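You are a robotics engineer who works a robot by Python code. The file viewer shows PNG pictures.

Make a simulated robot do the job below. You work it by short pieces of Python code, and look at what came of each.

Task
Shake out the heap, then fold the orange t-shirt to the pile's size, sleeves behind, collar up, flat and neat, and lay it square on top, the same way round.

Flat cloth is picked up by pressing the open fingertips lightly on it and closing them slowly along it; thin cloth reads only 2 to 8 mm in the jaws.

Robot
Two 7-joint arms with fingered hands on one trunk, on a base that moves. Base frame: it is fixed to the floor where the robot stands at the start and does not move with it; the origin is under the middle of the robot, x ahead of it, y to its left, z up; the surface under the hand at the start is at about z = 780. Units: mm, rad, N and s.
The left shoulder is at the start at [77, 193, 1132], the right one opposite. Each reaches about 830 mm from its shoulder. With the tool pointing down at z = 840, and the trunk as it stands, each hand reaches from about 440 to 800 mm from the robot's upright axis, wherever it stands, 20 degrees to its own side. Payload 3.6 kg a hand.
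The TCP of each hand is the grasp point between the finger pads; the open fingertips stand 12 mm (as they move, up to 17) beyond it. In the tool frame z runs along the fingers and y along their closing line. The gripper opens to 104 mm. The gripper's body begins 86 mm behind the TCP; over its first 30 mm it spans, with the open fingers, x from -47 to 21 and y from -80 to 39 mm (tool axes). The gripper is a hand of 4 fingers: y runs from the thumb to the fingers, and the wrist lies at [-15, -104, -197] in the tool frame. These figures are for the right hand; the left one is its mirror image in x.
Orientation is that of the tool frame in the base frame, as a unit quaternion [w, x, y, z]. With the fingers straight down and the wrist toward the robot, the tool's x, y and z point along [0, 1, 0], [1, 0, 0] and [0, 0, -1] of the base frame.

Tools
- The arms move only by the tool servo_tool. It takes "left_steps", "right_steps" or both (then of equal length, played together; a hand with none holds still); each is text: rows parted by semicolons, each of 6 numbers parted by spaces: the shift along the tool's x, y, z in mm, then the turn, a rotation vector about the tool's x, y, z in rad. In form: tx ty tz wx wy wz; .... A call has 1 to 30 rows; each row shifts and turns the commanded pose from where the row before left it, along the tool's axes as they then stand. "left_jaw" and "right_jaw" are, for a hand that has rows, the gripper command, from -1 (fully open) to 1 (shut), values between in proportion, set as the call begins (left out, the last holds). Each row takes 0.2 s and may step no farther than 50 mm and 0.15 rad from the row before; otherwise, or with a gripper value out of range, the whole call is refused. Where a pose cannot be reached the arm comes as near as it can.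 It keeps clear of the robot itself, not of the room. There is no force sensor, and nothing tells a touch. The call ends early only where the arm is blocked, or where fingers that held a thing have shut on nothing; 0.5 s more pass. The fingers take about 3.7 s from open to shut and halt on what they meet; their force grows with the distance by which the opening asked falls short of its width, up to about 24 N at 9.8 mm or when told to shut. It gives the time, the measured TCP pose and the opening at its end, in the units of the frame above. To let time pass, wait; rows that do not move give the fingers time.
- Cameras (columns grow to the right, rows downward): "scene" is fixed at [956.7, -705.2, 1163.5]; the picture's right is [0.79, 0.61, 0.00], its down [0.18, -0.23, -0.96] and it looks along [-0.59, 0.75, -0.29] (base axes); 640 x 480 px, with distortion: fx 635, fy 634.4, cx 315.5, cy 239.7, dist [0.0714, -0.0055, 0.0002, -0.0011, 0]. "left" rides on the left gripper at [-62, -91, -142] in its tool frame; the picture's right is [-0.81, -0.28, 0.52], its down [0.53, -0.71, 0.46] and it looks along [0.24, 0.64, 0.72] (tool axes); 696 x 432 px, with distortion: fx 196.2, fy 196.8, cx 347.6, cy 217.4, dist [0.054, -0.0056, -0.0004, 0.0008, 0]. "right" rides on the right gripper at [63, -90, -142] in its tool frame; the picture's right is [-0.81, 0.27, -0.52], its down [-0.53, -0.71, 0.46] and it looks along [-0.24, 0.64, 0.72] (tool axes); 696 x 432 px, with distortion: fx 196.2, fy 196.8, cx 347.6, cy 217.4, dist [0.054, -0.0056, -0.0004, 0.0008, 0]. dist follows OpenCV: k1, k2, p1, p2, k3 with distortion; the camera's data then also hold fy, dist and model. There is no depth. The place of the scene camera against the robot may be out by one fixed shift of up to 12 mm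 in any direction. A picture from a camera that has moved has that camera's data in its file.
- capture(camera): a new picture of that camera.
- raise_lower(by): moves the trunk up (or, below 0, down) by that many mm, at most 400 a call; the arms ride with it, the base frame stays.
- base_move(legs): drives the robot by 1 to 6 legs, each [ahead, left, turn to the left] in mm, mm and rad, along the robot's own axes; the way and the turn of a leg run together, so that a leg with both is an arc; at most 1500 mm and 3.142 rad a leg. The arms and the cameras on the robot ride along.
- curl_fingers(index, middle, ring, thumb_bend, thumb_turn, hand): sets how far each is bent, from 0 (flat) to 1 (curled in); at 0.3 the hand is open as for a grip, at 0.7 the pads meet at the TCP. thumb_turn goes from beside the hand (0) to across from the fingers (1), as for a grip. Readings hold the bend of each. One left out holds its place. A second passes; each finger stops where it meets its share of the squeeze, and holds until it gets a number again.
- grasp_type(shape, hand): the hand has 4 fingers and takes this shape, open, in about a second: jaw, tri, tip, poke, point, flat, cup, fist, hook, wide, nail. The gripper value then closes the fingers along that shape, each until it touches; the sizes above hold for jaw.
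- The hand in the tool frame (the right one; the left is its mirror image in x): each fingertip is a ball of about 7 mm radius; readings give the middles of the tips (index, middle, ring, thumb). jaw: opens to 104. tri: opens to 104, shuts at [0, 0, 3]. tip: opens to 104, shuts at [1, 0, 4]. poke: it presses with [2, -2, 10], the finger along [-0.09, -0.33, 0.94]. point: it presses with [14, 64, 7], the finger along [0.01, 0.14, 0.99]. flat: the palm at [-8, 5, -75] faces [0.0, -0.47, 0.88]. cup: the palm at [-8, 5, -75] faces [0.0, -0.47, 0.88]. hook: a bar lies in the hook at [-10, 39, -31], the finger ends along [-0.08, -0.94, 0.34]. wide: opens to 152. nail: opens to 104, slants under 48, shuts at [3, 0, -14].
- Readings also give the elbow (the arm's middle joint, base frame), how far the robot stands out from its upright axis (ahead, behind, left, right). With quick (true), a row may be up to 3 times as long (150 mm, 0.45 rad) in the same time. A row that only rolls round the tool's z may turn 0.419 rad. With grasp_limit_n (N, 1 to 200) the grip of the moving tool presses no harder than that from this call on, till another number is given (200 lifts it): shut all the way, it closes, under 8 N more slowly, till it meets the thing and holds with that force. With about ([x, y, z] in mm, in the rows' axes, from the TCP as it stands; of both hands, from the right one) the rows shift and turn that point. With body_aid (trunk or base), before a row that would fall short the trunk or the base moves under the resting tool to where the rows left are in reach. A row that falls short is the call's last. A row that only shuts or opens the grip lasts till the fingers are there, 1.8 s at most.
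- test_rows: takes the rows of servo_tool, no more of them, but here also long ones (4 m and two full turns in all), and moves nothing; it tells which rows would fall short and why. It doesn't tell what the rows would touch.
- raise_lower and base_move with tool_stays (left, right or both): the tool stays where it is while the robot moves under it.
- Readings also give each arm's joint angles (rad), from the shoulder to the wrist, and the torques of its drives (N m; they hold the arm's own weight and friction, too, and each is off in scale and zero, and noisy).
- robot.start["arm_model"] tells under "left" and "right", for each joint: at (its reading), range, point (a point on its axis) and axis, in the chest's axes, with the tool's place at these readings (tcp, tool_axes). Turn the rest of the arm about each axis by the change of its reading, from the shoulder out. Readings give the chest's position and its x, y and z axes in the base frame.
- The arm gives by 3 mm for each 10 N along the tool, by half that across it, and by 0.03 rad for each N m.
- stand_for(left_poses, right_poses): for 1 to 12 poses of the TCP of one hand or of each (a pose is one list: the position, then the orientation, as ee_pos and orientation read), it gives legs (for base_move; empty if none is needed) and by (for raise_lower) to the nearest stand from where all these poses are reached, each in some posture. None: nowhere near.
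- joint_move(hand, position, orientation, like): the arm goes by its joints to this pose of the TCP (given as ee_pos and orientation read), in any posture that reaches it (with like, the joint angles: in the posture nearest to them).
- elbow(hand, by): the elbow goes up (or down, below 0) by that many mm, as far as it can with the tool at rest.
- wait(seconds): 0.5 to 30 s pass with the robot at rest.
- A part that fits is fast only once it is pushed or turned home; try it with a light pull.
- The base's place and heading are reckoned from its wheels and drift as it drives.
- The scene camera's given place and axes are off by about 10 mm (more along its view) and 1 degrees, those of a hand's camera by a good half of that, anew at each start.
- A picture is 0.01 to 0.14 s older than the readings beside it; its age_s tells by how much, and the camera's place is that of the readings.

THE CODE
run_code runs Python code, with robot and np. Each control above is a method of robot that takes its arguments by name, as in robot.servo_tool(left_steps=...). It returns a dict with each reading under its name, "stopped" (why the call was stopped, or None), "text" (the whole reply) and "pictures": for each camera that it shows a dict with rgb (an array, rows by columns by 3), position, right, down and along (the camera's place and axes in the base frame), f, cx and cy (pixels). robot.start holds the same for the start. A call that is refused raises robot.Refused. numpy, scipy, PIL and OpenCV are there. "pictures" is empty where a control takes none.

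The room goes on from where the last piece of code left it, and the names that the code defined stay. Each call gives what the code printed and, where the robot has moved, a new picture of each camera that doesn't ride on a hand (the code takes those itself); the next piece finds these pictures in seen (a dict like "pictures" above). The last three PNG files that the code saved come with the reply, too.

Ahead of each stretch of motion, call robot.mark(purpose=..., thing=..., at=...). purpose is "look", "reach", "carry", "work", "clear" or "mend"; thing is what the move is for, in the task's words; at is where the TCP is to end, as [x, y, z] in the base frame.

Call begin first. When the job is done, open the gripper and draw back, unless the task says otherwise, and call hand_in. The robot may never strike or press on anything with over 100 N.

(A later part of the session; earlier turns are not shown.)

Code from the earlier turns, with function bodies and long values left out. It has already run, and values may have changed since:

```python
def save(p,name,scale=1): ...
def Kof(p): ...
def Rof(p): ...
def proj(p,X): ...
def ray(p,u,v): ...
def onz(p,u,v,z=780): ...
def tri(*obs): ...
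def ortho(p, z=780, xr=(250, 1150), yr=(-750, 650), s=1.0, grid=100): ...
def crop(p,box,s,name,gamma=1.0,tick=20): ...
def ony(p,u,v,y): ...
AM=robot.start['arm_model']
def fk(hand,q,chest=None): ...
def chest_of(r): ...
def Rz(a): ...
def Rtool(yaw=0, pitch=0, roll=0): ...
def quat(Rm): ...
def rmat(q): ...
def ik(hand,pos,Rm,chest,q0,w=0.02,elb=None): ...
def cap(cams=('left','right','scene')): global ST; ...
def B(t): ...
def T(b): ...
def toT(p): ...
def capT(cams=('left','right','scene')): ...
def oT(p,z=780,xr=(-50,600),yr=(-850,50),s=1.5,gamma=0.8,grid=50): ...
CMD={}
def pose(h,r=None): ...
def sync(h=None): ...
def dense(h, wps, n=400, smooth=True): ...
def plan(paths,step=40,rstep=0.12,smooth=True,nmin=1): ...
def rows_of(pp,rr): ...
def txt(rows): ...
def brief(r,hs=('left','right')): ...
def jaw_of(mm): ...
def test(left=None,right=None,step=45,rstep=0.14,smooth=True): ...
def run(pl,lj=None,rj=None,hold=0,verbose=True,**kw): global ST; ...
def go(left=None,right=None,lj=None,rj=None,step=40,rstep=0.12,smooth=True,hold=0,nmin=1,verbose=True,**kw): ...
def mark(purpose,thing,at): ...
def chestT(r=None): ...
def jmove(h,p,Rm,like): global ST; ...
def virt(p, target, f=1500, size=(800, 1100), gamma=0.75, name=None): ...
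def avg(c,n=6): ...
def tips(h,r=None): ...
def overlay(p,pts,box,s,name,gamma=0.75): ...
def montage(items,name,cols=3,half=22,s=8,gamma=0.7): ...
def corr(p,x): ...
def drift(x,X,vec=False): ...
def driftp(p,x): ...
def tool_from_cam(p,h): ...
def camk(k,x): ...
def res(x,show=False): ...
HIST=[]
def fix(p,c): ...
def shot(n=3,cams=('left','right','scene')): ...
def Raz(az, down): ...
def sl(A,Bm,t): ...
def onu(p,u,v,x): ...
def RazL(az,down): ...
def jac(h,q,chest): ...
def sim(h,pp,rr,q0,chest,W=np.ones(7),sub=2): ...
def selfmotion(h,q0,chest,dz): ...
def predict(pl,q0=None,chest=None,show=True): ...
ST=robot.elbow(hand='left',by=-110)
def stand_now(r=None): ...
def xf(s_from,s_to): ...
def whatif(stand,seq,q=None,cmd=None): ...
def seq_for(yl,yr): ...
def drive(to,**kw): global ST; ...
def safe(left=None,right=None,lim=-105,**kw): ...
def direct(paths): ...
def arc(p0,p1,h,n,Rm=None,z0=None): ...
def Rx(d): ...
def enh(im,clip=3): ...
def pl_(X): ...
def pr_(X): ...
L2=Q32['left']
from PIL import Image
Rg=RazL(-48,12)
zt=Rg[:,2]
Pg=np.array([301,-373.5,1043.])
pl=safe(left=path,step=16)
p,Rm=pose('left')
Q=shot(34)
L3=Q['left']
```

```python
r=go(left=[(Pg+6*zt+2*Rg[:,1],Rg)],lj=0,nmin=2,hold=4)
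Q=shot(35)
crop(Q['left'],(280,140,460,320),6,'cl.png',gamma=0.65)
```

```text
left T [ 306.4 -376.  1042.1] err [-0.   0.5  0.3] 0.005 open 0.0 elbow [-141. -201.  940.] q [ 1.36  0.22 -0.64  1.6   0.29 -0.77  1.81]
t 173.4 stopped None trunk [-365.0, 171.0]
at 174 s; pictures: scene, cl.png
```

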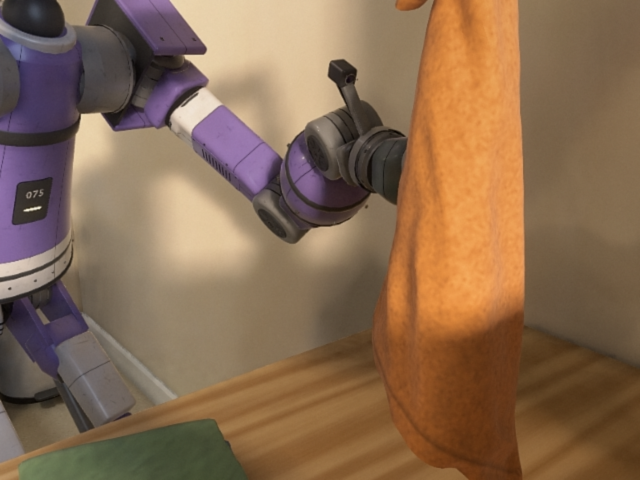

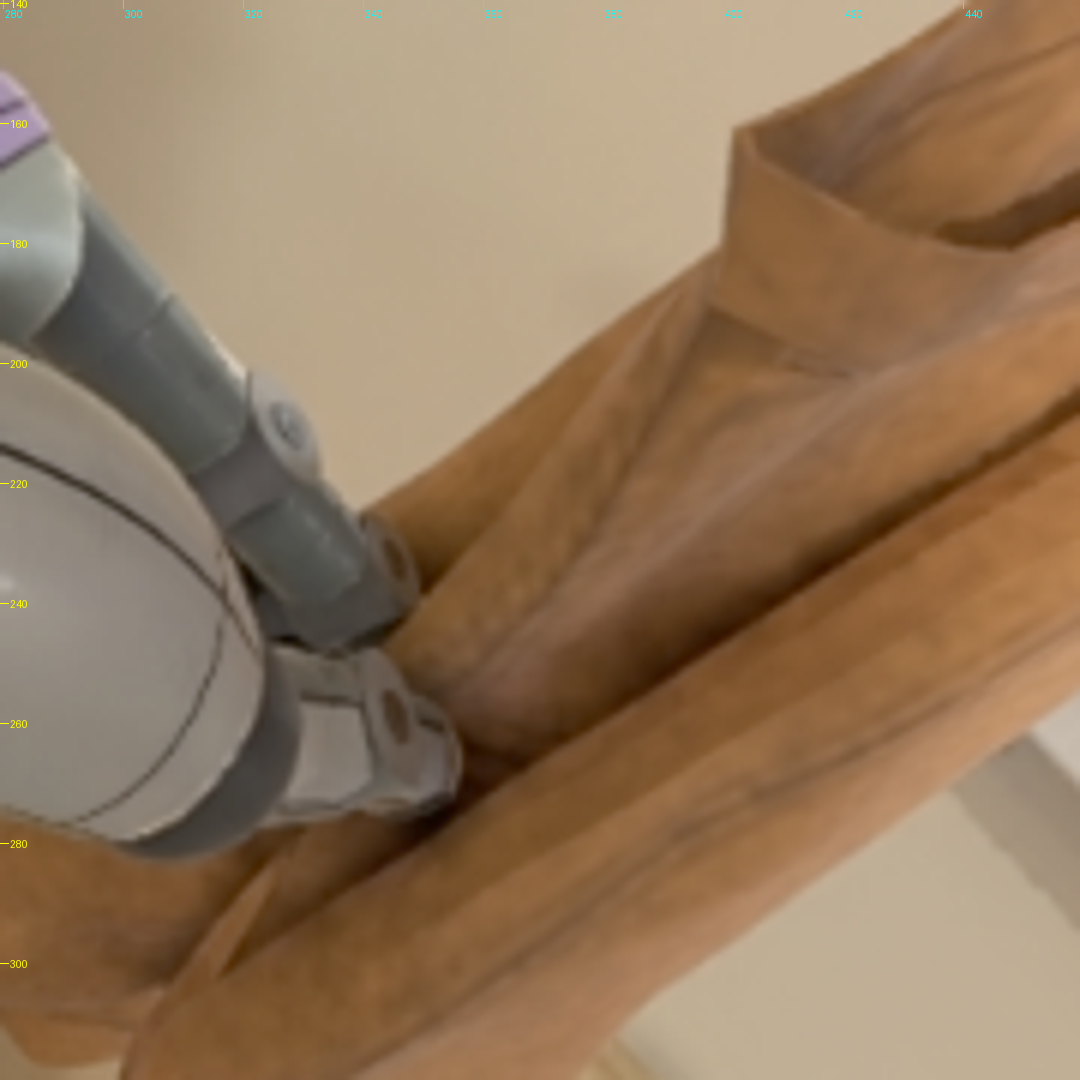

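```python
pl=safe(left=[(np.array([335,-260,1120.]),sl(Rg,Rtool(-18,45),0.5)),(np.array([400,-130,1240.]),Rtool(-18,45))],
        right=[(np.array([350,-404,1300.]),sl(CMD['right'][1],Rtool(18,45),0.5)),(np.array([400,-404,1240.]),Rtool(18,45))],step=30)
```

```text
left rows 13 elbow v max -105.0 z min 956.0 end [-104. -151. 1207.] wrist v max -71.0 err 46.5 q [ 2.34  0.38 -1.41  0.48  2.32 -0.66 -0.83]
right rows 13 elbow v max -668.0 z min 1188.0 end [  59. -707. 1188.] wrist v max -403.0 err 0.0 q [ 2.26  0.43 -1.24  1.23  0.53 -0.96  0.92]
left hand would fall short: row 12, 13 (row 12: the arm is stretched; short by 23.0 mm and 0.087 rad; no clear posture reaches the last pose from here; it does with the base 100.0 mm ahead and 0.0 to the left; with body_aid the robot looks for a place from which the rows are in reach)
left fingertips at the last pose, as now bent (base frame): [[915.0, -63.0, 1240.0], [921.0, -49.0, 1239.0], [927.0, -30.0, 1239.0], [910.0, -53.0, 1232.0]]
right fingertips at the last pose, as now bent (base frame): [[850.0, -312.0, 1239.0], [852.0, -330.0, 1240.0], [847.0, -346.0, 1240.0], [844.0, -320.0, 1235.0]]
Traceback (most recent call last):
  File "code84", line 1, in <module>
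    pl=safe(left=[(np.array([335,-260,1120.]),sl(Rg,Rtool(-18,45),0.5)),(np.array([400,-130,1240.]),Rtool(-18,45))],
  File "code37", line 11, in safe
    if 'every row' not in t: print(t); raise RuntimeError('reach')
                                       ^^^^^^^^^^^^^^^^^^^^^^^^^^^
RuntimeError: reach
at 174 s; pictures: scene
```

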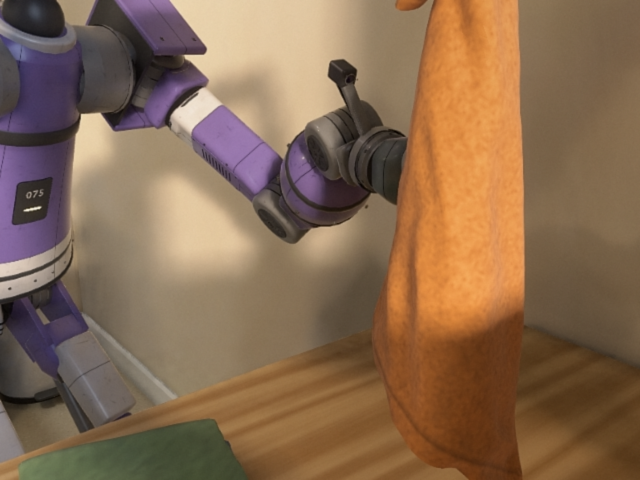

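```python
for i,(raw,st) in enumerate(HIST):
    k=[x for x in st if 'time' in x]
    lp=[x for x in st if x.startswith('left') and 'pos' in x]; rp=[x for x in st if x.startswith('right') and 'pos' in x]
    print(i,st[k[0]] if k else '',np.round(T(st[lp[0]])),np.round(T(st[rp[0]])),np.round(stand_now(st),2))
```

```text
0 20.0 [ 263. -298. 1291.] [ 165. -520. 1040.] [-3.1347e+02 -4.2684e+02 -1.0000e-02]
1 23.5 [ 263. -298. 1291.] [ 212. -428. 1012.] [-3.1350e+02 -4.2674e+02 -1.0000e-02]
2 28.2 [ 263. -298. 1291.] [ 242. -382.  998.] [-3.1347e+02 -4.2684e+02 -1.0000e-02]
3 31.9 [ 328. -188. 1251.] [ 330. -485. 1249.] [-3.1347e+02 -4.2684e+02 -1.0000e-02]
4 39.0 [ 263. -254. 1076.] [ 385. -440. 1319.] [-3.1347e+02 -4.2684e+02 -1.0000e-02]
5 39.0 [ 263. -254. 1076.] [ 385. -440. 1319.] [-3.1347e+02 -4.2684e+02 -1.0000e-02]
6 42.9 [ 270. -407. 1080.] [ 385. -440. 1320.] [-3.1347e+02 -4.2684e+02 -1.0000e-02]
7 42.9 [ 270. -407. 1080.] [ 385. -440. 1320.] [-3.1347e+02 -4.2684e+02 -1.0000e-02]
8 45.1 [ 346. -429. 1059.] [ 385. -440. 1319.] [-3.1347e+02 -4.2684e+02 -1.0000e-02]
9 48.0 [ 348. -429. 1059.] [ 385. -440. 1319.] [-3.1347e+02 -4.2684e+02 -1.0000e-02]
10 59.7 [ 329. -150. 1240.] [ 330. -418. 1240.] [-3.7385e+02 -5.2536e+02  2.9000e-01]
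11 64.6 [ 329. -146. 1240.] [ 329. -420. 1240.] [-3.7385e+02 -5.2536e+02  2.9000e-01]
12 73.8 [  26. -131.  807.] [  25. -402.  806.] [-3.7375e+02 -5.2534e+02  2.9000e-01]
13 78.2 [  80. -150.  935.] [ 209. -421.  976.] [-3.7387e+02 -5.2526e+02  2.9000e-01]
14 79.8 [  72. -108.  850.] [  84. -450.  880.] [-3.7375e+02 -5.2534e+02  2.9000e-01]
15 83.6 [  75. -103.  795.] [ 112. -453.  794.] [-3.7385e+02 -5.2536e+02  2.9000e-01]
16 85.8 [  83. -138.  886.] [  95. -385.  891.] [-3.7387e+02 -5.2526e+02  2.9000e-01]
17 87.6 [  82. -176.  812.] [  95. -385.  891.] [-3.7385e+02 -5.2536e+02  2.9000e-01]
18 90.5 [  85. -251.  828.] [ 103. -440.  857.] [-3.7385e+02 -5.2536e+02  2.9000e-01]
19 93.7 [  90. -135.  880.] [ 103. -440.  856.] [-3.7387e+02 -5.2526e+02  2.9000e-01]
20 93.7 [  90. -135.  880.] [ 103. -440.  856.] [-3.7387e+02 -5.2526e+02  2.9000e-01]
21 98.8 [ 100. -140.  840.] [ 103. -440.  857.] [-3.7385e+02 -5.2536e+02  2.9000e-01]
22 106.7 [ 102. -180.  832.] [ 103. -440.  857.] [-3.7385e+02 -5.2536e+02  2.9000e-01]
23 109.1 [108. -66. 828.] [  99. -468.  839.] [-3.7385e+02 -5.2536e+02  2.9000e-01]
24 112.8 [ 117. -283.  818.] [  99. -468.  838.] [-3.7385e+02 -5.2536e+02  2.9000e-01]
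25 116.2 [ 112. -165.  872.] [  99. -468.  838.] [-3.7385e+02 -5.2536e+02  2.9000e-01]
26 122.2 [  61. -323.  814.] [  99. -468.  839.] [-3.7385e+02 -5.2536e+02  2.9000e-01]
27 130.3 [  55. -135. 1001.] [  99. -468.  838.] [-3.7385e+02 -5.2536e+02  2.9000e-01]
28 133.2 [ 160. -115. 1121.] [  86. -268.  821.] [-3.7387e+02 -5.2526e+02  2.9000e-01]
29 136.4 [ 160. -114. 1120.] [  64. -365.  886.] [-3.7387e+02 -5.2526e+02  2.9000e-01]
30 142.1 [ 160. -115. 1121.] [  55. -238.  822.] [-3.7385e+02 -5.2536e+02  2.9000e-01]
31 145.6 [ 160. -115. 1121.] [  61. -283.  818.] [-3.7385e+02 -5.2536e+02  2.9000e-01]
32 149.5 [ 160. -114. 1120.] [  64. -364.  880.] [-3.7387e+02 -5.2526e+02  2.9000e-01]
33 156.3 [ 160. -115. 1121.] [  55. -352.  901.] [-3.7378e+02 -5.2524e+02  2.9000e-01]
34 162.2 [ 195. -270. 1075.] [ 320. -400. 1320.] [-3.7385e+02 -5.2536e+02  2.9000e-01]
35 162.2 [ 195. -270. 1075.] [ 320. -400. 1320.] [-3.7385e+02 -5.2536e+02  2.9000e-01]
36 166.6 [ 237. -326. 1058.] [ 320. -400. 1320.] [-3.7385e+02 -5.2536e+02  2.9000e-01]
37 169.2 [ 301. -374. 1044.] [ 320. -400. 1320.] [-3.7385e+02 -5.2536e+02  2.9000e-01]
38 169.2 [ 301. -374. 1044.] [ 320. -400. 1320.] [-3.7385e+02 -5.2536e+02  2.9000e-01]
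39 173.4 [ 306. -376. 1042.] [ 320. -400. 1320.] [-3.7385e+02 -5.2536e+02  2.9000e-01]
at 174 s; pictures: none, as the robot has not moved
```

```python
def hq(i): return {c:fix(HIST[i][0][c],c) for c in HIST[i][0]}
a=hq(11);b=hq(13);c_=hq(12)
im=np.vstack([np.hstack([a['scene']['rgb'],c_['scene']['rgb']]),np.hstack([b['scene']['rgb'],hq(25)['scene']['rgb']])])
Image.fromarray(im.astype(np.uint8)).save('h1.png')
o=oT(b['left'],z=786,xr=(-80,520),yr=(-600,20),s=1.5)
print(type(o))
im=np.vstack([np.hstack([a['left']['rgb'],a['right']['rgb']]),np.hstack([b['left']['rgb'],b['right']['rgb']])])
Image.fromarray(im.astype(np.uint8)).save('h2.png')
try:
    o.save('h3.png')
except Exception as e: print(e)
```

```text
<class 'PIL.Image.Image'>
at 174 s; pictures: h1.png, h2.png, h3.png
```

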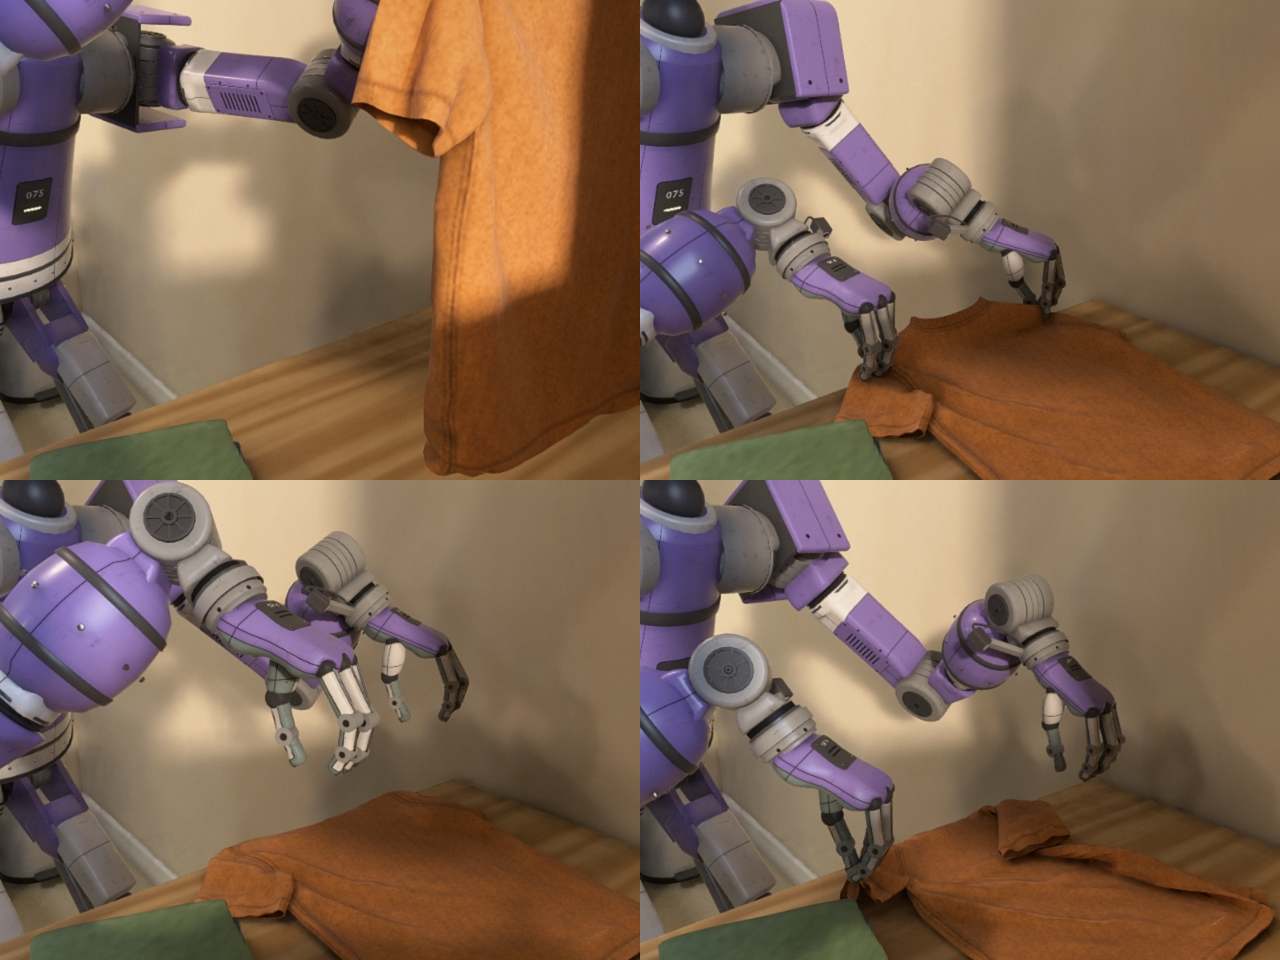

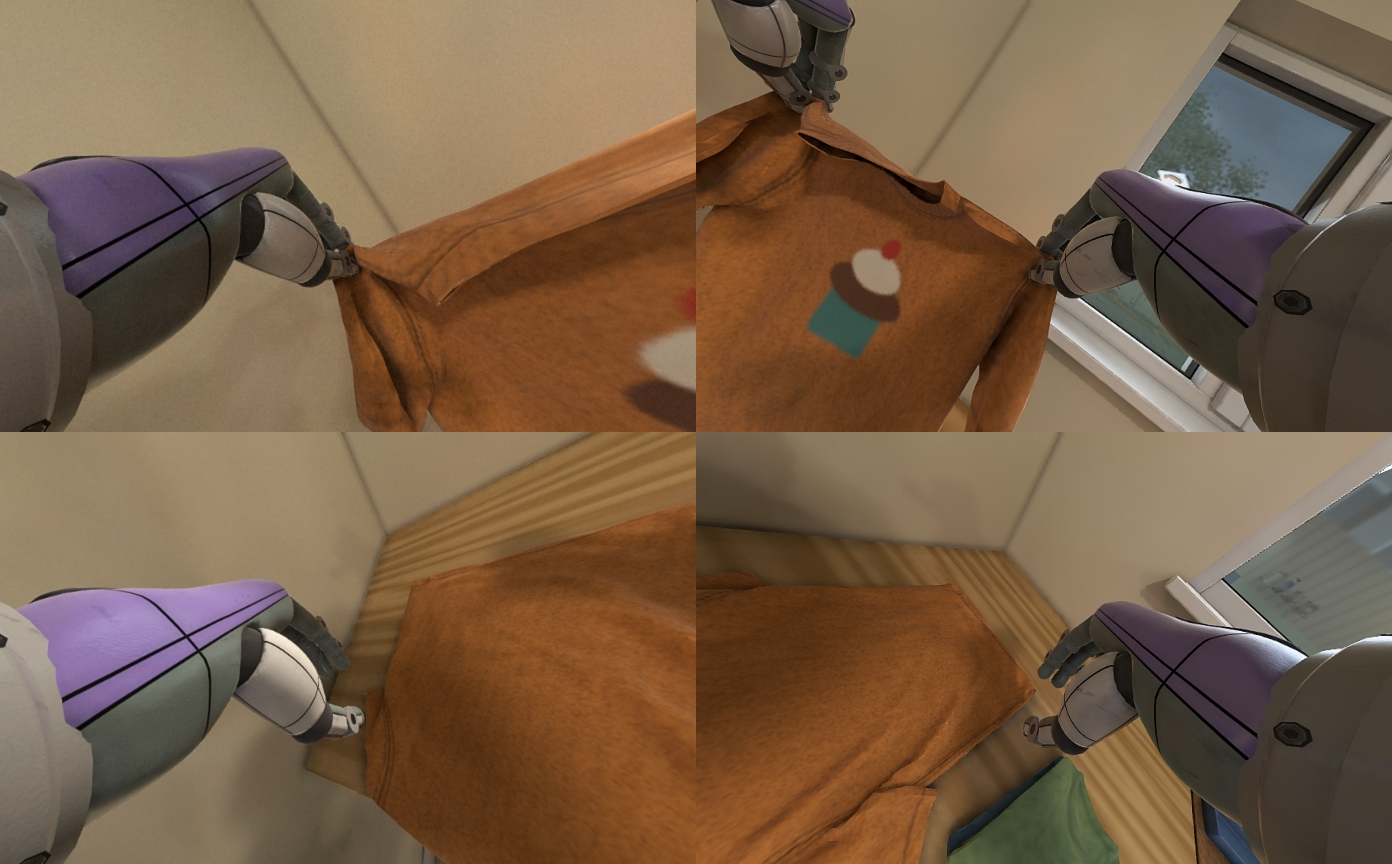

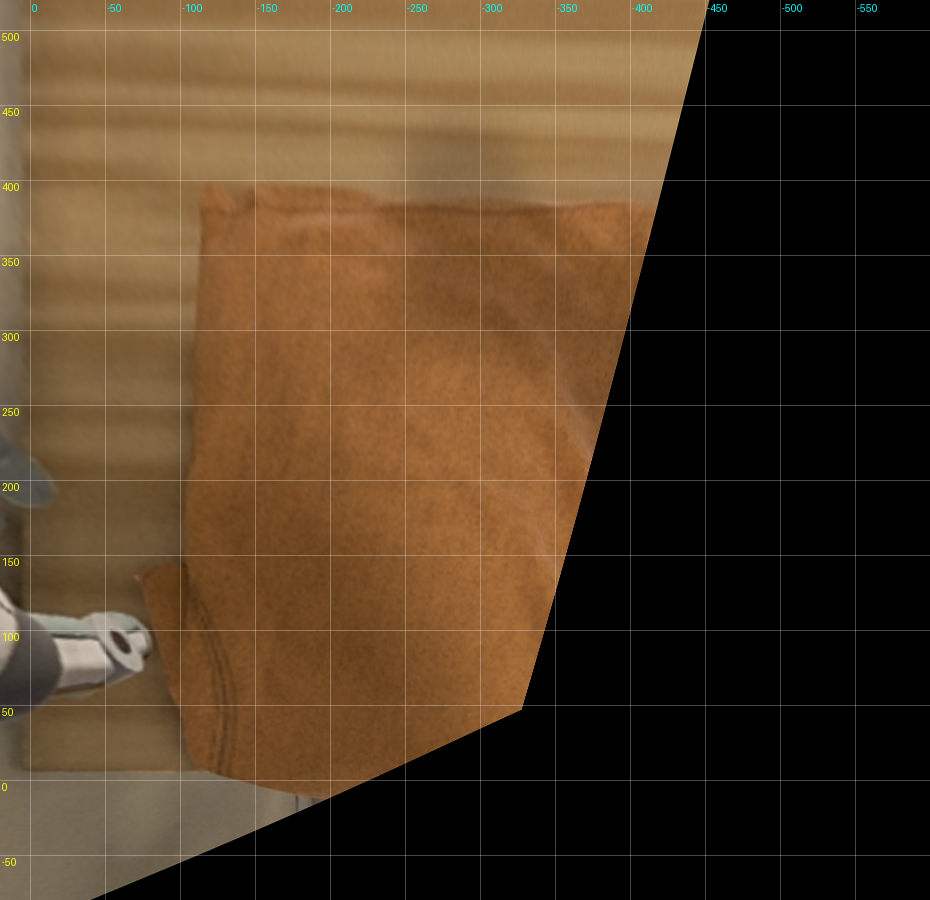

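```python
print(ST['text'])
print(np.round(AM['left']['range'],2).tolist()); print(np.round(AM['right']['range'],2).tolist())
print(chestT())
```

```text
time: 173.4
left_ee_pos: [760.8, -269.7, 1042.1]
left_orientation: [0.538, 0.4, 0.667, -0.325]
left_opening: 0.0
left_shape: jaw
left_bend: [0.69, 0.71, 0.72, 0.7, 1.0]
left_fingertips: [[-5.6, 5.0, 5.4], [11.5, 1.5, 3.8], [28.5, 0.5, 0.7], [0.9, -8.8, 4.0]]
left_joint angles: [1.356, 0.225, -0.639, 1.602, 0.29, -0.766, 1.808]
left_joint torques: [16.72, -1.78, 4.6, 6.5, -0.54, 1.03, -0.13]
left_elbow: [370.0, 10.0, 940.0]
right_ee_pos: [768.4, -295.9, 1320.3]
right_orientation: [0.408, 0.704, 0.503, 0.291]
right_opening: 0.0
right_shape: jaw
right_bend: [0.7, 0.7, 0.72, 0.7, 1.0]
right_fingertips: [[7.2, 2.9, 3.7], [-11.0, 4.1, 4.2], [-26.7, 0.1, 0.0], [-0.9, -4.3, 2.6]]
right_joint angles: [2.393, 0.279, -1.34, 1.417, 0.117, -1.541, 1.232]
right_joint torques: [17.91, 0.18, 6.92, -0.84, -1.22, 0.3, 0.14]
right_elbow: [441.0, -484.0, 1226.0]
left joints allow a turn about the tool's z of: [2.094, -2.269]
trunk travel left (down, up): [-365.0, 171.0]
robot x, y, heading: [64.7, -247.6, 0.044]
stands out: [730.0, 270.0, 320.0, 320.0]
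chest position: [121.1, -245.3, 1142.5]
chest axes: [[0.8592, 0.0335, -0.5106], [-0.039, 0.9992, 0.0], [0.5102, 0.0199, 0.8598]]
[[-1.15, 2.97], [-0.4, 2.57], [-2.57, 2.57], [0.03, 2.51], [-2.86, 2.86], [-2.01, 2.01], [-3.0, 3.0]]
[[-1.15, 2.97], [-0.4, 2.57], [-2.57, 2.57], [0.03, 2.51], [-2.86, 2.86], [-2.01, 2.01], [-3.0, 3.0]]
(array([-319.73562531, -509.29483593, 1142.5       ]), array([[ 0.82472965, -0.28291951,  0.4897294 ],
       [ 0.24324453,  0.95910281,  0.14444779],
       [-0.5106    ,  0.        ,  0.8598    ]]))
at 174 s; pictures: none, as the robot has not moved
```

```python
ims=[]
for i,cam in ((13,'right'),(14,'right'),(13,'scene'),(16,'right')):
    ims.append(np.array(oT(hq(i)[cam],z=788,xr=(-50,300),yr=(-600,-300),s=2.0)))
Image.fromarray(np.vstack([np.hstack(ims[:2]),np.hstack(ims[2:])])).save('h3.png')
crop(hq(13)['scene'],(160,330,400,480),5,'h1.png',gamma=0.7)
```

```text
at 174 s; pictures: h3.png, h1.png
```

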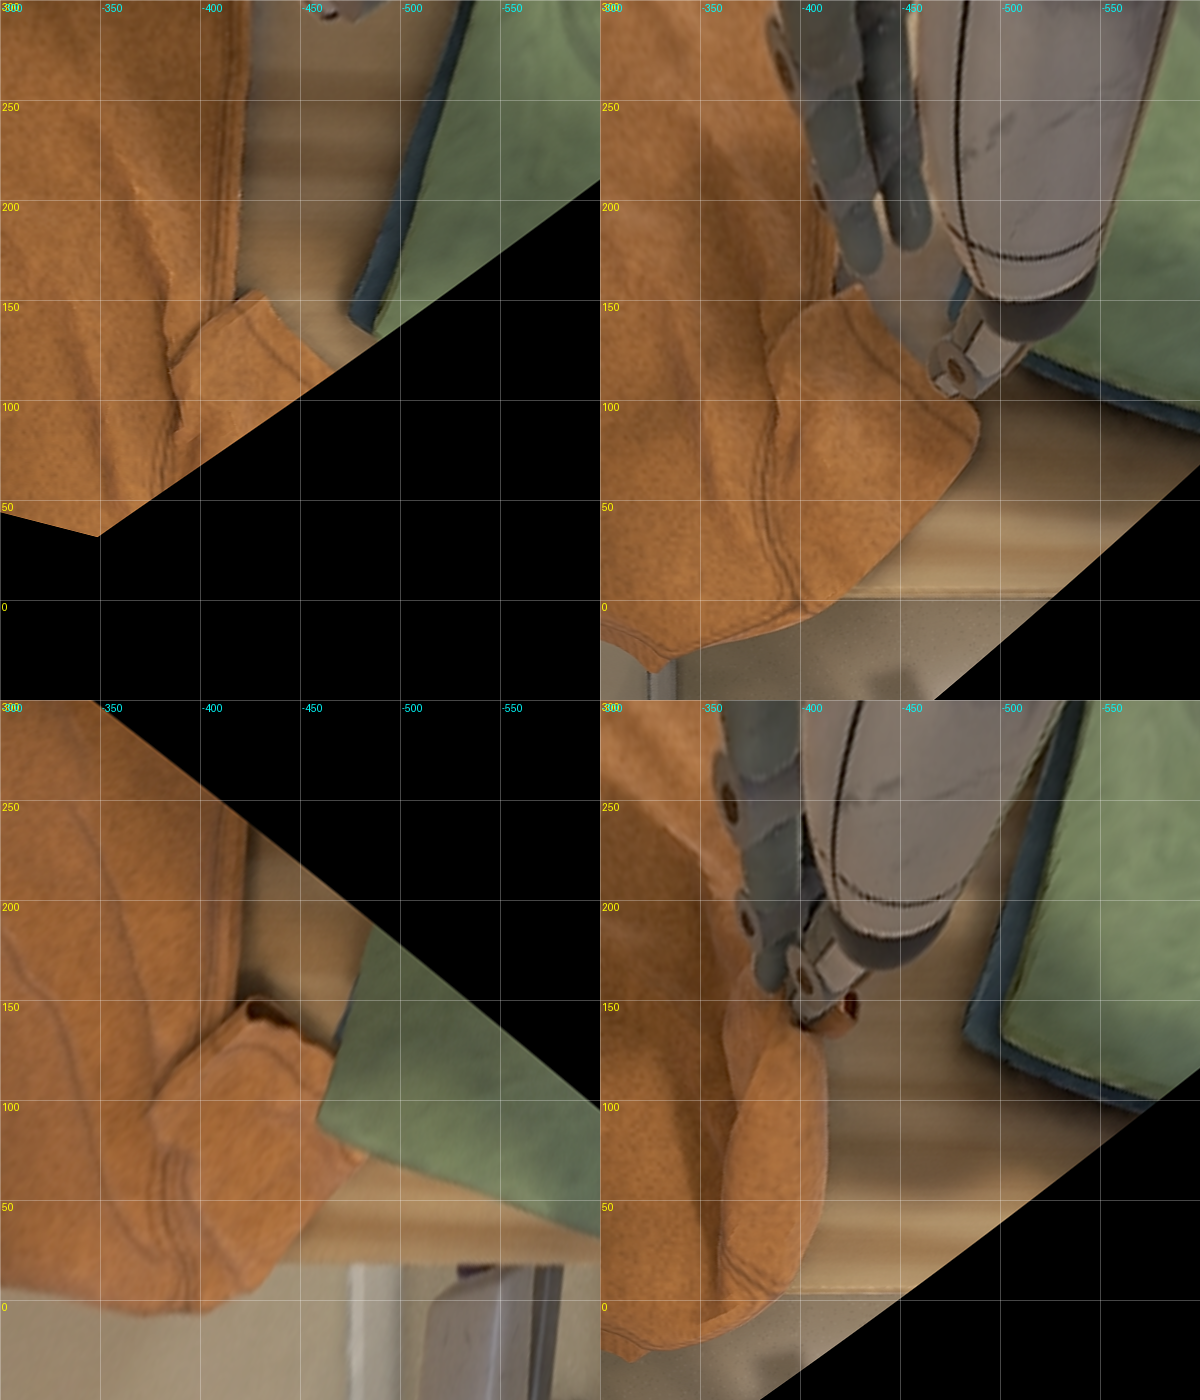

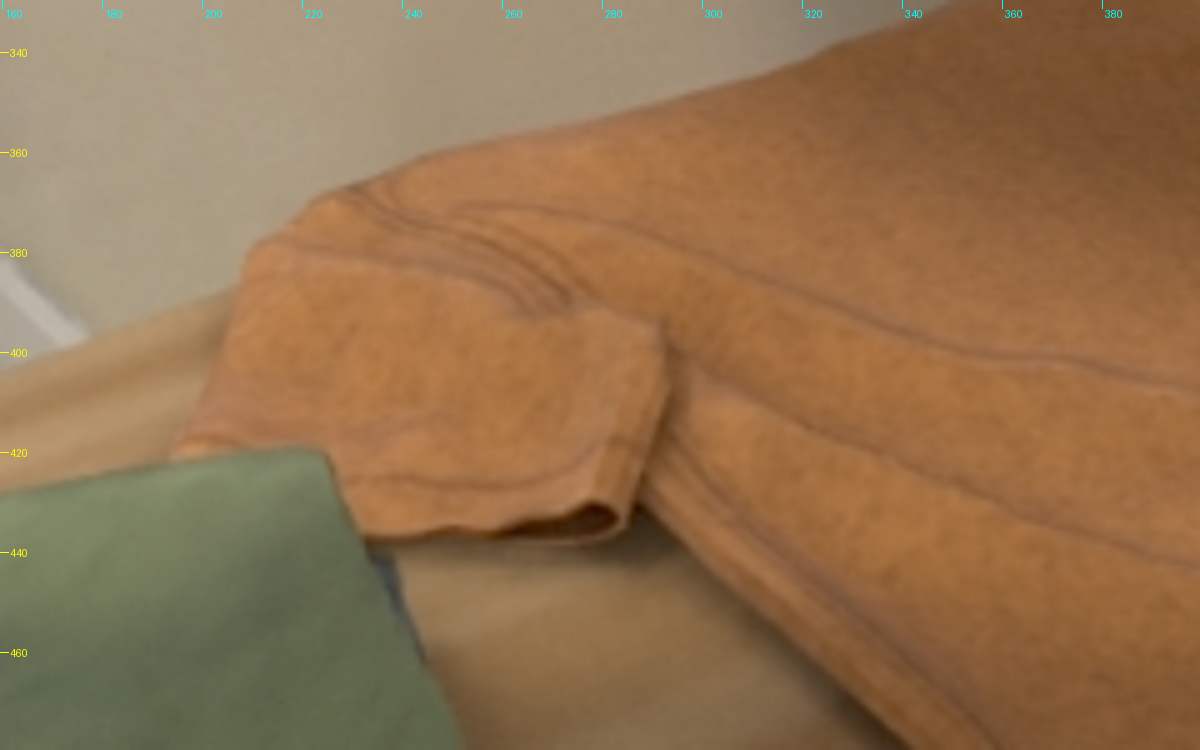

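```python
def simseq(stand,seq,q=None,el=None,dz=0):
    f,Rm=xf(stand_now(),stand); c,C=chestT(); chs=(f(c)+np.array([0,0,dz]),Rm@C)
    keep=dict(CMD); q=dict(q) if q else {h:np.array(ST[h+'_joint angles']) for h in CMD}
    out=[]
    try:
        for h in CMD:
            p,a,_=fk(h,q[h],chs); CMD[h]=(p,a)
        for item in seq:
            if item[0]=='elbow':
                q[item[1]]=selfmotion(item[1],q[item[1]],chs,item[2])[0]; continue
            name,paths=item
            pl=plan(paths); r=predict(pl,q,chs,show=False)
            d={}
            for h in pl:
                q[h]=r[h]['q']; CMD[h]=(pl[h][0][-1],pl[h][1][-1])
                fi,Ri=xf(stand,np.zeros(3))
                Wl=np.array([fi(w) for w in r[h]['W']]); El=np.array([fi(w) for w in r[h]['E']])
                d[h]=dict(err=round(r[h]['err'],1),ev=round(r[h]['ev']),wv=round(r[h]['W'][:,1].max()),ez=round(r[h]['E'][:,2].min()),wr=round(np.hypot(Wl[:,0],Wl[:,1]).min()),er=round(np.hypot(El[:,0],El[:,1]).min()),q=q[h].round(2).tolist())
            out.append((name,d))
    finally: CMD.update(keep)
    return out,q
def laypath(vc=-260,half=137,ly=(-6,-6,-8,-8,-8),ry=20,lr=12):
    W=[(455,1190,58),(400,1150,52),(230,945,33),(100,830,18),(40,806,14)]
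    Lp=[(np.array([u,vc+half,z]),Rx(lr)@Rtool(y,p)) for (u,z,p),y in zip(W,ly)]
    Rp=[(np.array([u,vc-half,z]),Rx(-lr)@Rtool(ry,p)) for (u,z,p) in W]
    return Lp,Rp
Lp,Rp=laypath()
spread={'left':[(np.array([340,-200,1220.]),Rx(10)@Rtool(-20,48))],'right':[(np.array([340,-474,1220.]),Rx(-10)@Rtool(20,48))]}
for stand in ((-374,-525,.292),(-320,-510,.15),(-320,-560,.2),(-290,-570,.3),(-300,-540,.1),(-290,-600,.2)):
    o,q=simseq(np.array(stand),[('spread',spread),('elbow','left',-80),('top',{'left':Lp[:1],'right':Rp[:1]}),('lay',{'left':Lp[1:],'right':Rp[1:]})])
    print(stand)
    for n,d in o:
        for h in d: print('   ',n,h,d[h])
```

```text
(-374, -525, 0.292)
    spread left {'err': np.float64(0.0), 'ev': -101, 'wv': -123, 'ez': 957, 'wr': 532, 'er': 417, 'q': [2.17, 0.49, -1.05, 0.96, 1.62, -0.65, -0.47]}
    spread right {'err': np.float64(0.0), 'ev': -674, 'wv': -407, 'ez': 1179, 'wr': 485, 'er': 450, 'q': [2.26, 0.73, -1.28, 1.69, 0.57, -1.08, 0.89]}
    top left {'err': np.float64(43.6), 'ev': -170, 'wv': -104, 'ez': 1120, 'wr': 677, 'er': 444, 'q': [2.13, 0.29, -1.11, 0.48, 2.15, -0.3, -1.15]}
    top right {'err': np.float64(0.0), 'ev': -691, 'wv': -482, 'ez': 1154, 'wr': 543, 'er': 468, 'q': [2.15, 0.38, -1.32, 1.05, 0.25, -0.63, 0.95]}
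    lay left {'err': np.float64(65.3), 'ev': -13, 'wv': -86, 'ez': 1127, 'wr': 504, 'er': 451, 'q': [2.23, 1.13, -2.53, 1.89, 2.73, 0.45, -1.29]}
    lay right {'err': np.float64(0.0), 'ev': -692, 'wv': -426, 'ez': 971, 'wr': 296, 'er': 428, 'q': [1.55, 0.35, -1.61, 2.14, 0.18, -1.87, 1.45]}
(-320, -510, 0.15)
    spread left {'err': np.float64(0.0), 'ev': -51, 'wv': -123, 'ez': 954, 'wr': 526, 'er': 418, 'q': [2.07, 0.9, -0.99, 1.48, 1.37, -0.7, -0.06]}
    spread right {'err': np.float64(0.0), 'ev': -715, 'wv': -456, 'ez': 1184, 'wr': 460, 'er': 449, 'q': [2.27, 0.63, -1.27, 1.81, 0.57, -1.15, 0.94]}
    top left {'err': np.float64(0.0), 'ev': -126, 'wv': -89, 'ez': 1057, 'wr': 625, 'er': 472, 'q': [1.8, 0.39, -0.22, 0.94, 1.01, -0.62, -0.69]}
    top right {'err': np.float64(0.0), 'ev': -713, 'wv': -482, 'ez': 1152, 'wr': 489, 'er': 460, 'q': [2.15, 0.31, -1.32, 1.24, 0.22, -0.75, 1.0]}
    lay left {'err': np.float64(0.0), 'ev': -88, 'wv': -92, 'ez': 906, 'wr': 443, 'er': 404, 'q': [0.05, 0.71, 0.35, 2.31, 0.68, -0.98, -0.1]}
    lay right {'err': np.float64(0.0), 'ev': -681, 'wv': -426, 'ez': 957, 'wr': 240, 'er': 399, 'q': [1.52, 0.18, -1.7, 2.19, 0.13, -1.96, 1.47]}
(-320, -560, 0.2)
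    spread left {'err': np.float64(0.0), 'ev': -100, 'wv': -123, 'ez': 955, 'wr': 528, 'er': 418, 'q': [2.07, 0.84, -0.96, 1.31, 1.56, -0.71, -0.32]}
    spread right {'err': np.float64(0.0), 'ev': -743, 'wv': -480, 'ez': 1187, 'wr': 461, 'er': 448, 'q': [2.27, 0.55, -1.28, 1.76, 0.52, -1.23, 0.98]}
    top left {'err': np.float64(0.1), 'ev': -204, 'wv': -89, 'ez': 1065, 'wr': 658, 'er': 465, 'q': [1.95, 0.26, 0.12, 0.6, 1.02, -0.71, -1.15]}
    top right {'err': np.float64(0.0), 'ev': -721, 'wv': -482, 'ez': 1156, 'wr': 489, 'er': 451, 'q': [2.16, 0.24, -1.34, 1.16, 0.18, -0.78, 1.04]}
    lay left {'err': np.float64(0.0), 'ev': -191, 'wv': -92, 'ez': 853, 'wr': 487, 'er': 334, 'q': [0.32, 0.42, 0.5, 2.16, 0.8, -1.25, -0.56]}
    lay right {'err': np.float64(0.0), 'ev': -678, 'wv': -426, 'ez': 961, 'wr': 262, 'er': 385, 'q': [1.54, 0.07, -1.69, 2.05, 0.17, -1.97, 1.5]}
(-290, -570, 0.3)
    spread left {'err': np.float64(0.0), 'ev': -99, 'wv': -123, 'ez': 955, 'wr': 528, 'er': 417, 'q': [2.1, 0.79, -1.01, 1.34, 1.61, -0.69, -0.33]}
    spread right {'err': np.float64(0.0), 'ev': -713, 'wv': -446, 'ez': 1185, 'wr': 432, 'er': 449, 'q': [2.27, 0.67, -1.25, 1.94, 0.52, -1.38, 1.02]}
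    top left {'err': np.float64(0.0), 'ev': -184, 'wv': -89, 'ez': 1065, 'wr': 643, 'er': 460, 'q': [1.92, 0.23, -0.06, 0.67, 1.13, -0.69, -1.06]}
    top right {'err': np.float64(0.0), 'ev': -743, 'wv': -482, 'ez': 1153, 'wr': 460, 'er': 472, 'q': [2.15, 0.42, -1.34, 1.42, 0.17, -0.96, 1.08]}
    lay left {'err': np.float64(0.0), 'ev': -165, 'wv': -92, 'ez': 881, 'wr': 484, 'er': 384, 'q': [0.25, 0.62, 0.35, 2.16, 0.88, -1.09, -0.44]}
    lay right {'err': np.float64(0.0), 'ev': -618, 'wv': -426, 'ez': 983, 'wr': 242, 'er': 406, 'q': [1.84, -0.01, -1.94, 2.11, 0.52, -1.97, 1.97]}
(-300, -540, 0.1)
    spread left {'err': np.float64(0.0), 'ev': -67, 'wv': -123, 'ez': 954, 'wr': 525, 'er': 419, 'q': [1.99, 1.05, -0.88, 1.54, 1.45, -0.74, -0.14]}
    spread right {'err': np.float64(0.0), 'ev': -762, 'wv': -507, 'ez': 1189, 'wr': 442, 'er': 448, 'q': [2.27, 0.48, -1.27, 1.79, 0.53, -1.22, 0.99]}
    top left {'err': np.float64(0.0), 'ev': -144, 'wv': -89, 'ez': 1045, 'wr': 630, 'er': 480, 'q': [1.72, 0.49, -0.09, 1.05, 1.02, -0.72, -0.72]}
    top right {'err': np.float64(0.0), 'ev': -722, 'wv': -482, 'ez': 1156, 'wr': 468, 'er': 443, 'q': [2.16, 0.18, -1.34, 1.2, 0.19, -0.79, 1.05]}
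    lay left {'err': np.float64(0.0), 'ev': -121, 'wv': -92, 'ez': 894, 'wr': 460, 'er': 374, 'q': [-0.04, 0.55, 0.6, 2.29, 0.86, -1.02, -0.36]}
    lay right {'err': np.float64(0.0), 'ev': -677, 'wv': -426, 'ez': 958, 'wr': 235, 'er': 373, 'q': [1.53, 0.02, -1.74, 2.09, 0.16, -1.98, 1.49]}
(-290, -600, 0.2)
    spread left {'err': np.float64(0.0), 'ev': -123, 'wv': -123, 'ez': 954, 'wr': 527, 'er': 419, 'q': [2.02, 0.94, -0.87, 1.34, 1.65, -0.77, -0.42]}
    spread right {'err': np.float64(0.0), 'ev': -781, 'wv': -517, 'ez': 1192, 'wr': 434, 'er': 448, 'q': [2.28, 0.44, -1.28, 1.79, 0.48, -1.34, 1.04]}
    top left {'err': np.float64(0.0), 'ev': -220, 'wv': -89, 'ez': 1061, 'wr': 665, 'er': 473, 'q': [1.91, 0.33, 0.14, 0.69, 1.05, -0.8, -1.13]}
    top right {'err': np.float64(0.0), 'ev': -737, 'wv': -482, 'ez': 1161, 'wr': 463, 'er': 441, 'q': [2.18, 0.16, -1.37, 1.19, 0.16, -0.89, 1.1]}
    lay left {'err': np.float64(0.0), 'ev': -211, 'wv': -92, 'ez': 858, 'wr': 512, 'er': 340, 'q': [0.28, 0.43, 0.65, 2.1, 0.94, -1.27, -0.69]}
    lay right {'err': np.float64(0.0), 'ev': -656, 'wv': -426, 'ez': 975, 'wr': 261, 'er': 374, 'q': [1.7, -0.12, -1.83, 1.93, 0.38, -1.96, 1.73]}
at 174 s; pictures: none, as the robot has not moved
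```

```python
P_=robot.start['pictures']
im=np.vstack([np.hstack([P_['left']['rgb'],P_['right']['rgb']]),np.hstack([hq(0)['right']['rgb'],hq(28)['right']['rgb']]),np.hstack([hq(23)['right']['rgb'],hq(4)['left']['rgb']])])
Image.fromarray(((im/255.)**0.7*255).astype(np.uint8)).save('h2.png')
Image.fromarray(P_['scene']['rgb']).resize((1280,960)).save('h1.png')
print(robot.start['stands out'])
```

```text
[680.0, 270.0, 260.0, 560.0]
at 174 s; pictures: h2.png, h1.png
```

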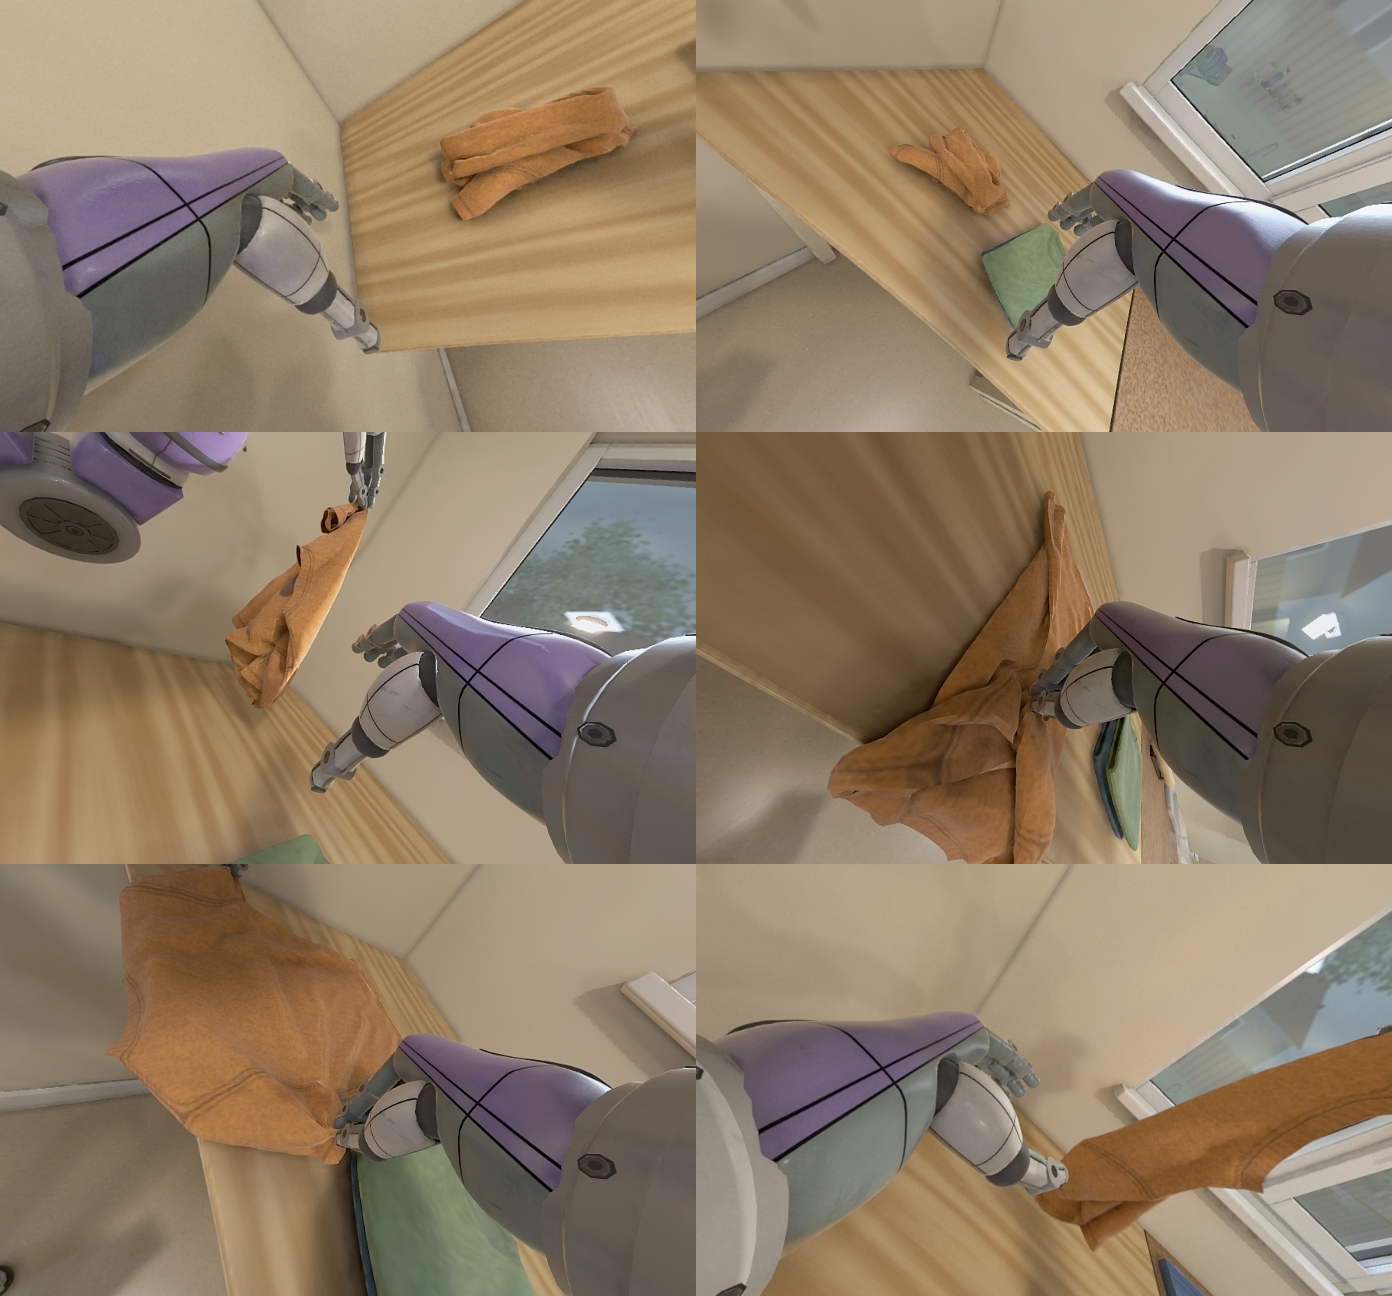

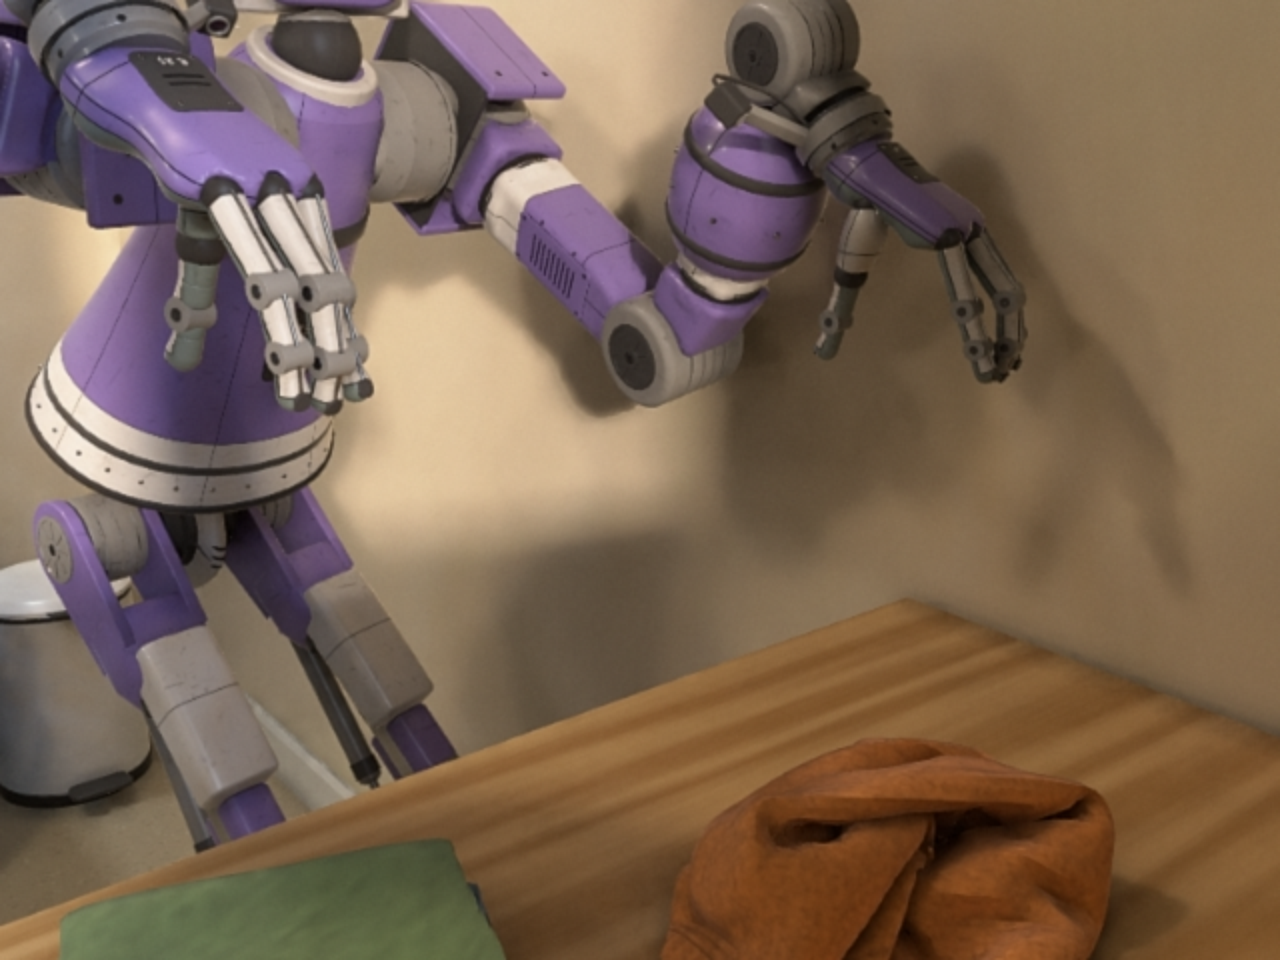

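```python
RL=Rx(8)@Rtool(-20,52); RR=Rx(-8)@Rtool(20,52)
mark('work','spread the orange t-shirt by its shoulders',np.array([330,-225,1230.]))
pl=safe(left=[(np.array([305,-300,1110.]),sl(Rg,RL,0.45)),(np.array([330,-225,1230.]),RL)],
        right=[(np.array([328,-450,1305.]),sl(CMD['right'][1],RR,0.45)),(np.array([330,-497,1230.]),RR)],step=26,rstep=0.1)
print(np.round(np.linalg.norm(pl['left'][0]-pl['right'][0],axis=1)))
```

```text
left rows 17 elbow v max -85.0 z min 950.0 end [-135. -102. 1170.] wrist v max -142.0 err 0.0 q [ 2.2   0.57 -1.21  1.13  1.65 -0.48 -0.3 ]
right rows 17 elbow v max -673.0 z min 1171.0 end [  29. -828. 1171.] wrist v max -408.0 err 0.0 q [ 2.23  0.83 -1.26  1.8   0.51 -1.03  0.95]
Traceback (most recent call last):
  File "code92", line 3, in <module>
    pl=safe(left=[(np.array([305,-300,1110.]),sl(Rg,RL,0.45)),(np.array([330,-225,1230.]),RL)],
  File "code37", line 12, in safe
    if 'left' in r and r['left']['ev']>lim: raise RuntimeError('wall')
                                            ^^^^^^^^^^^^^^^^^^^^^^^^^^
RuntimeError: wall
at 174 s; pictures: scene
```

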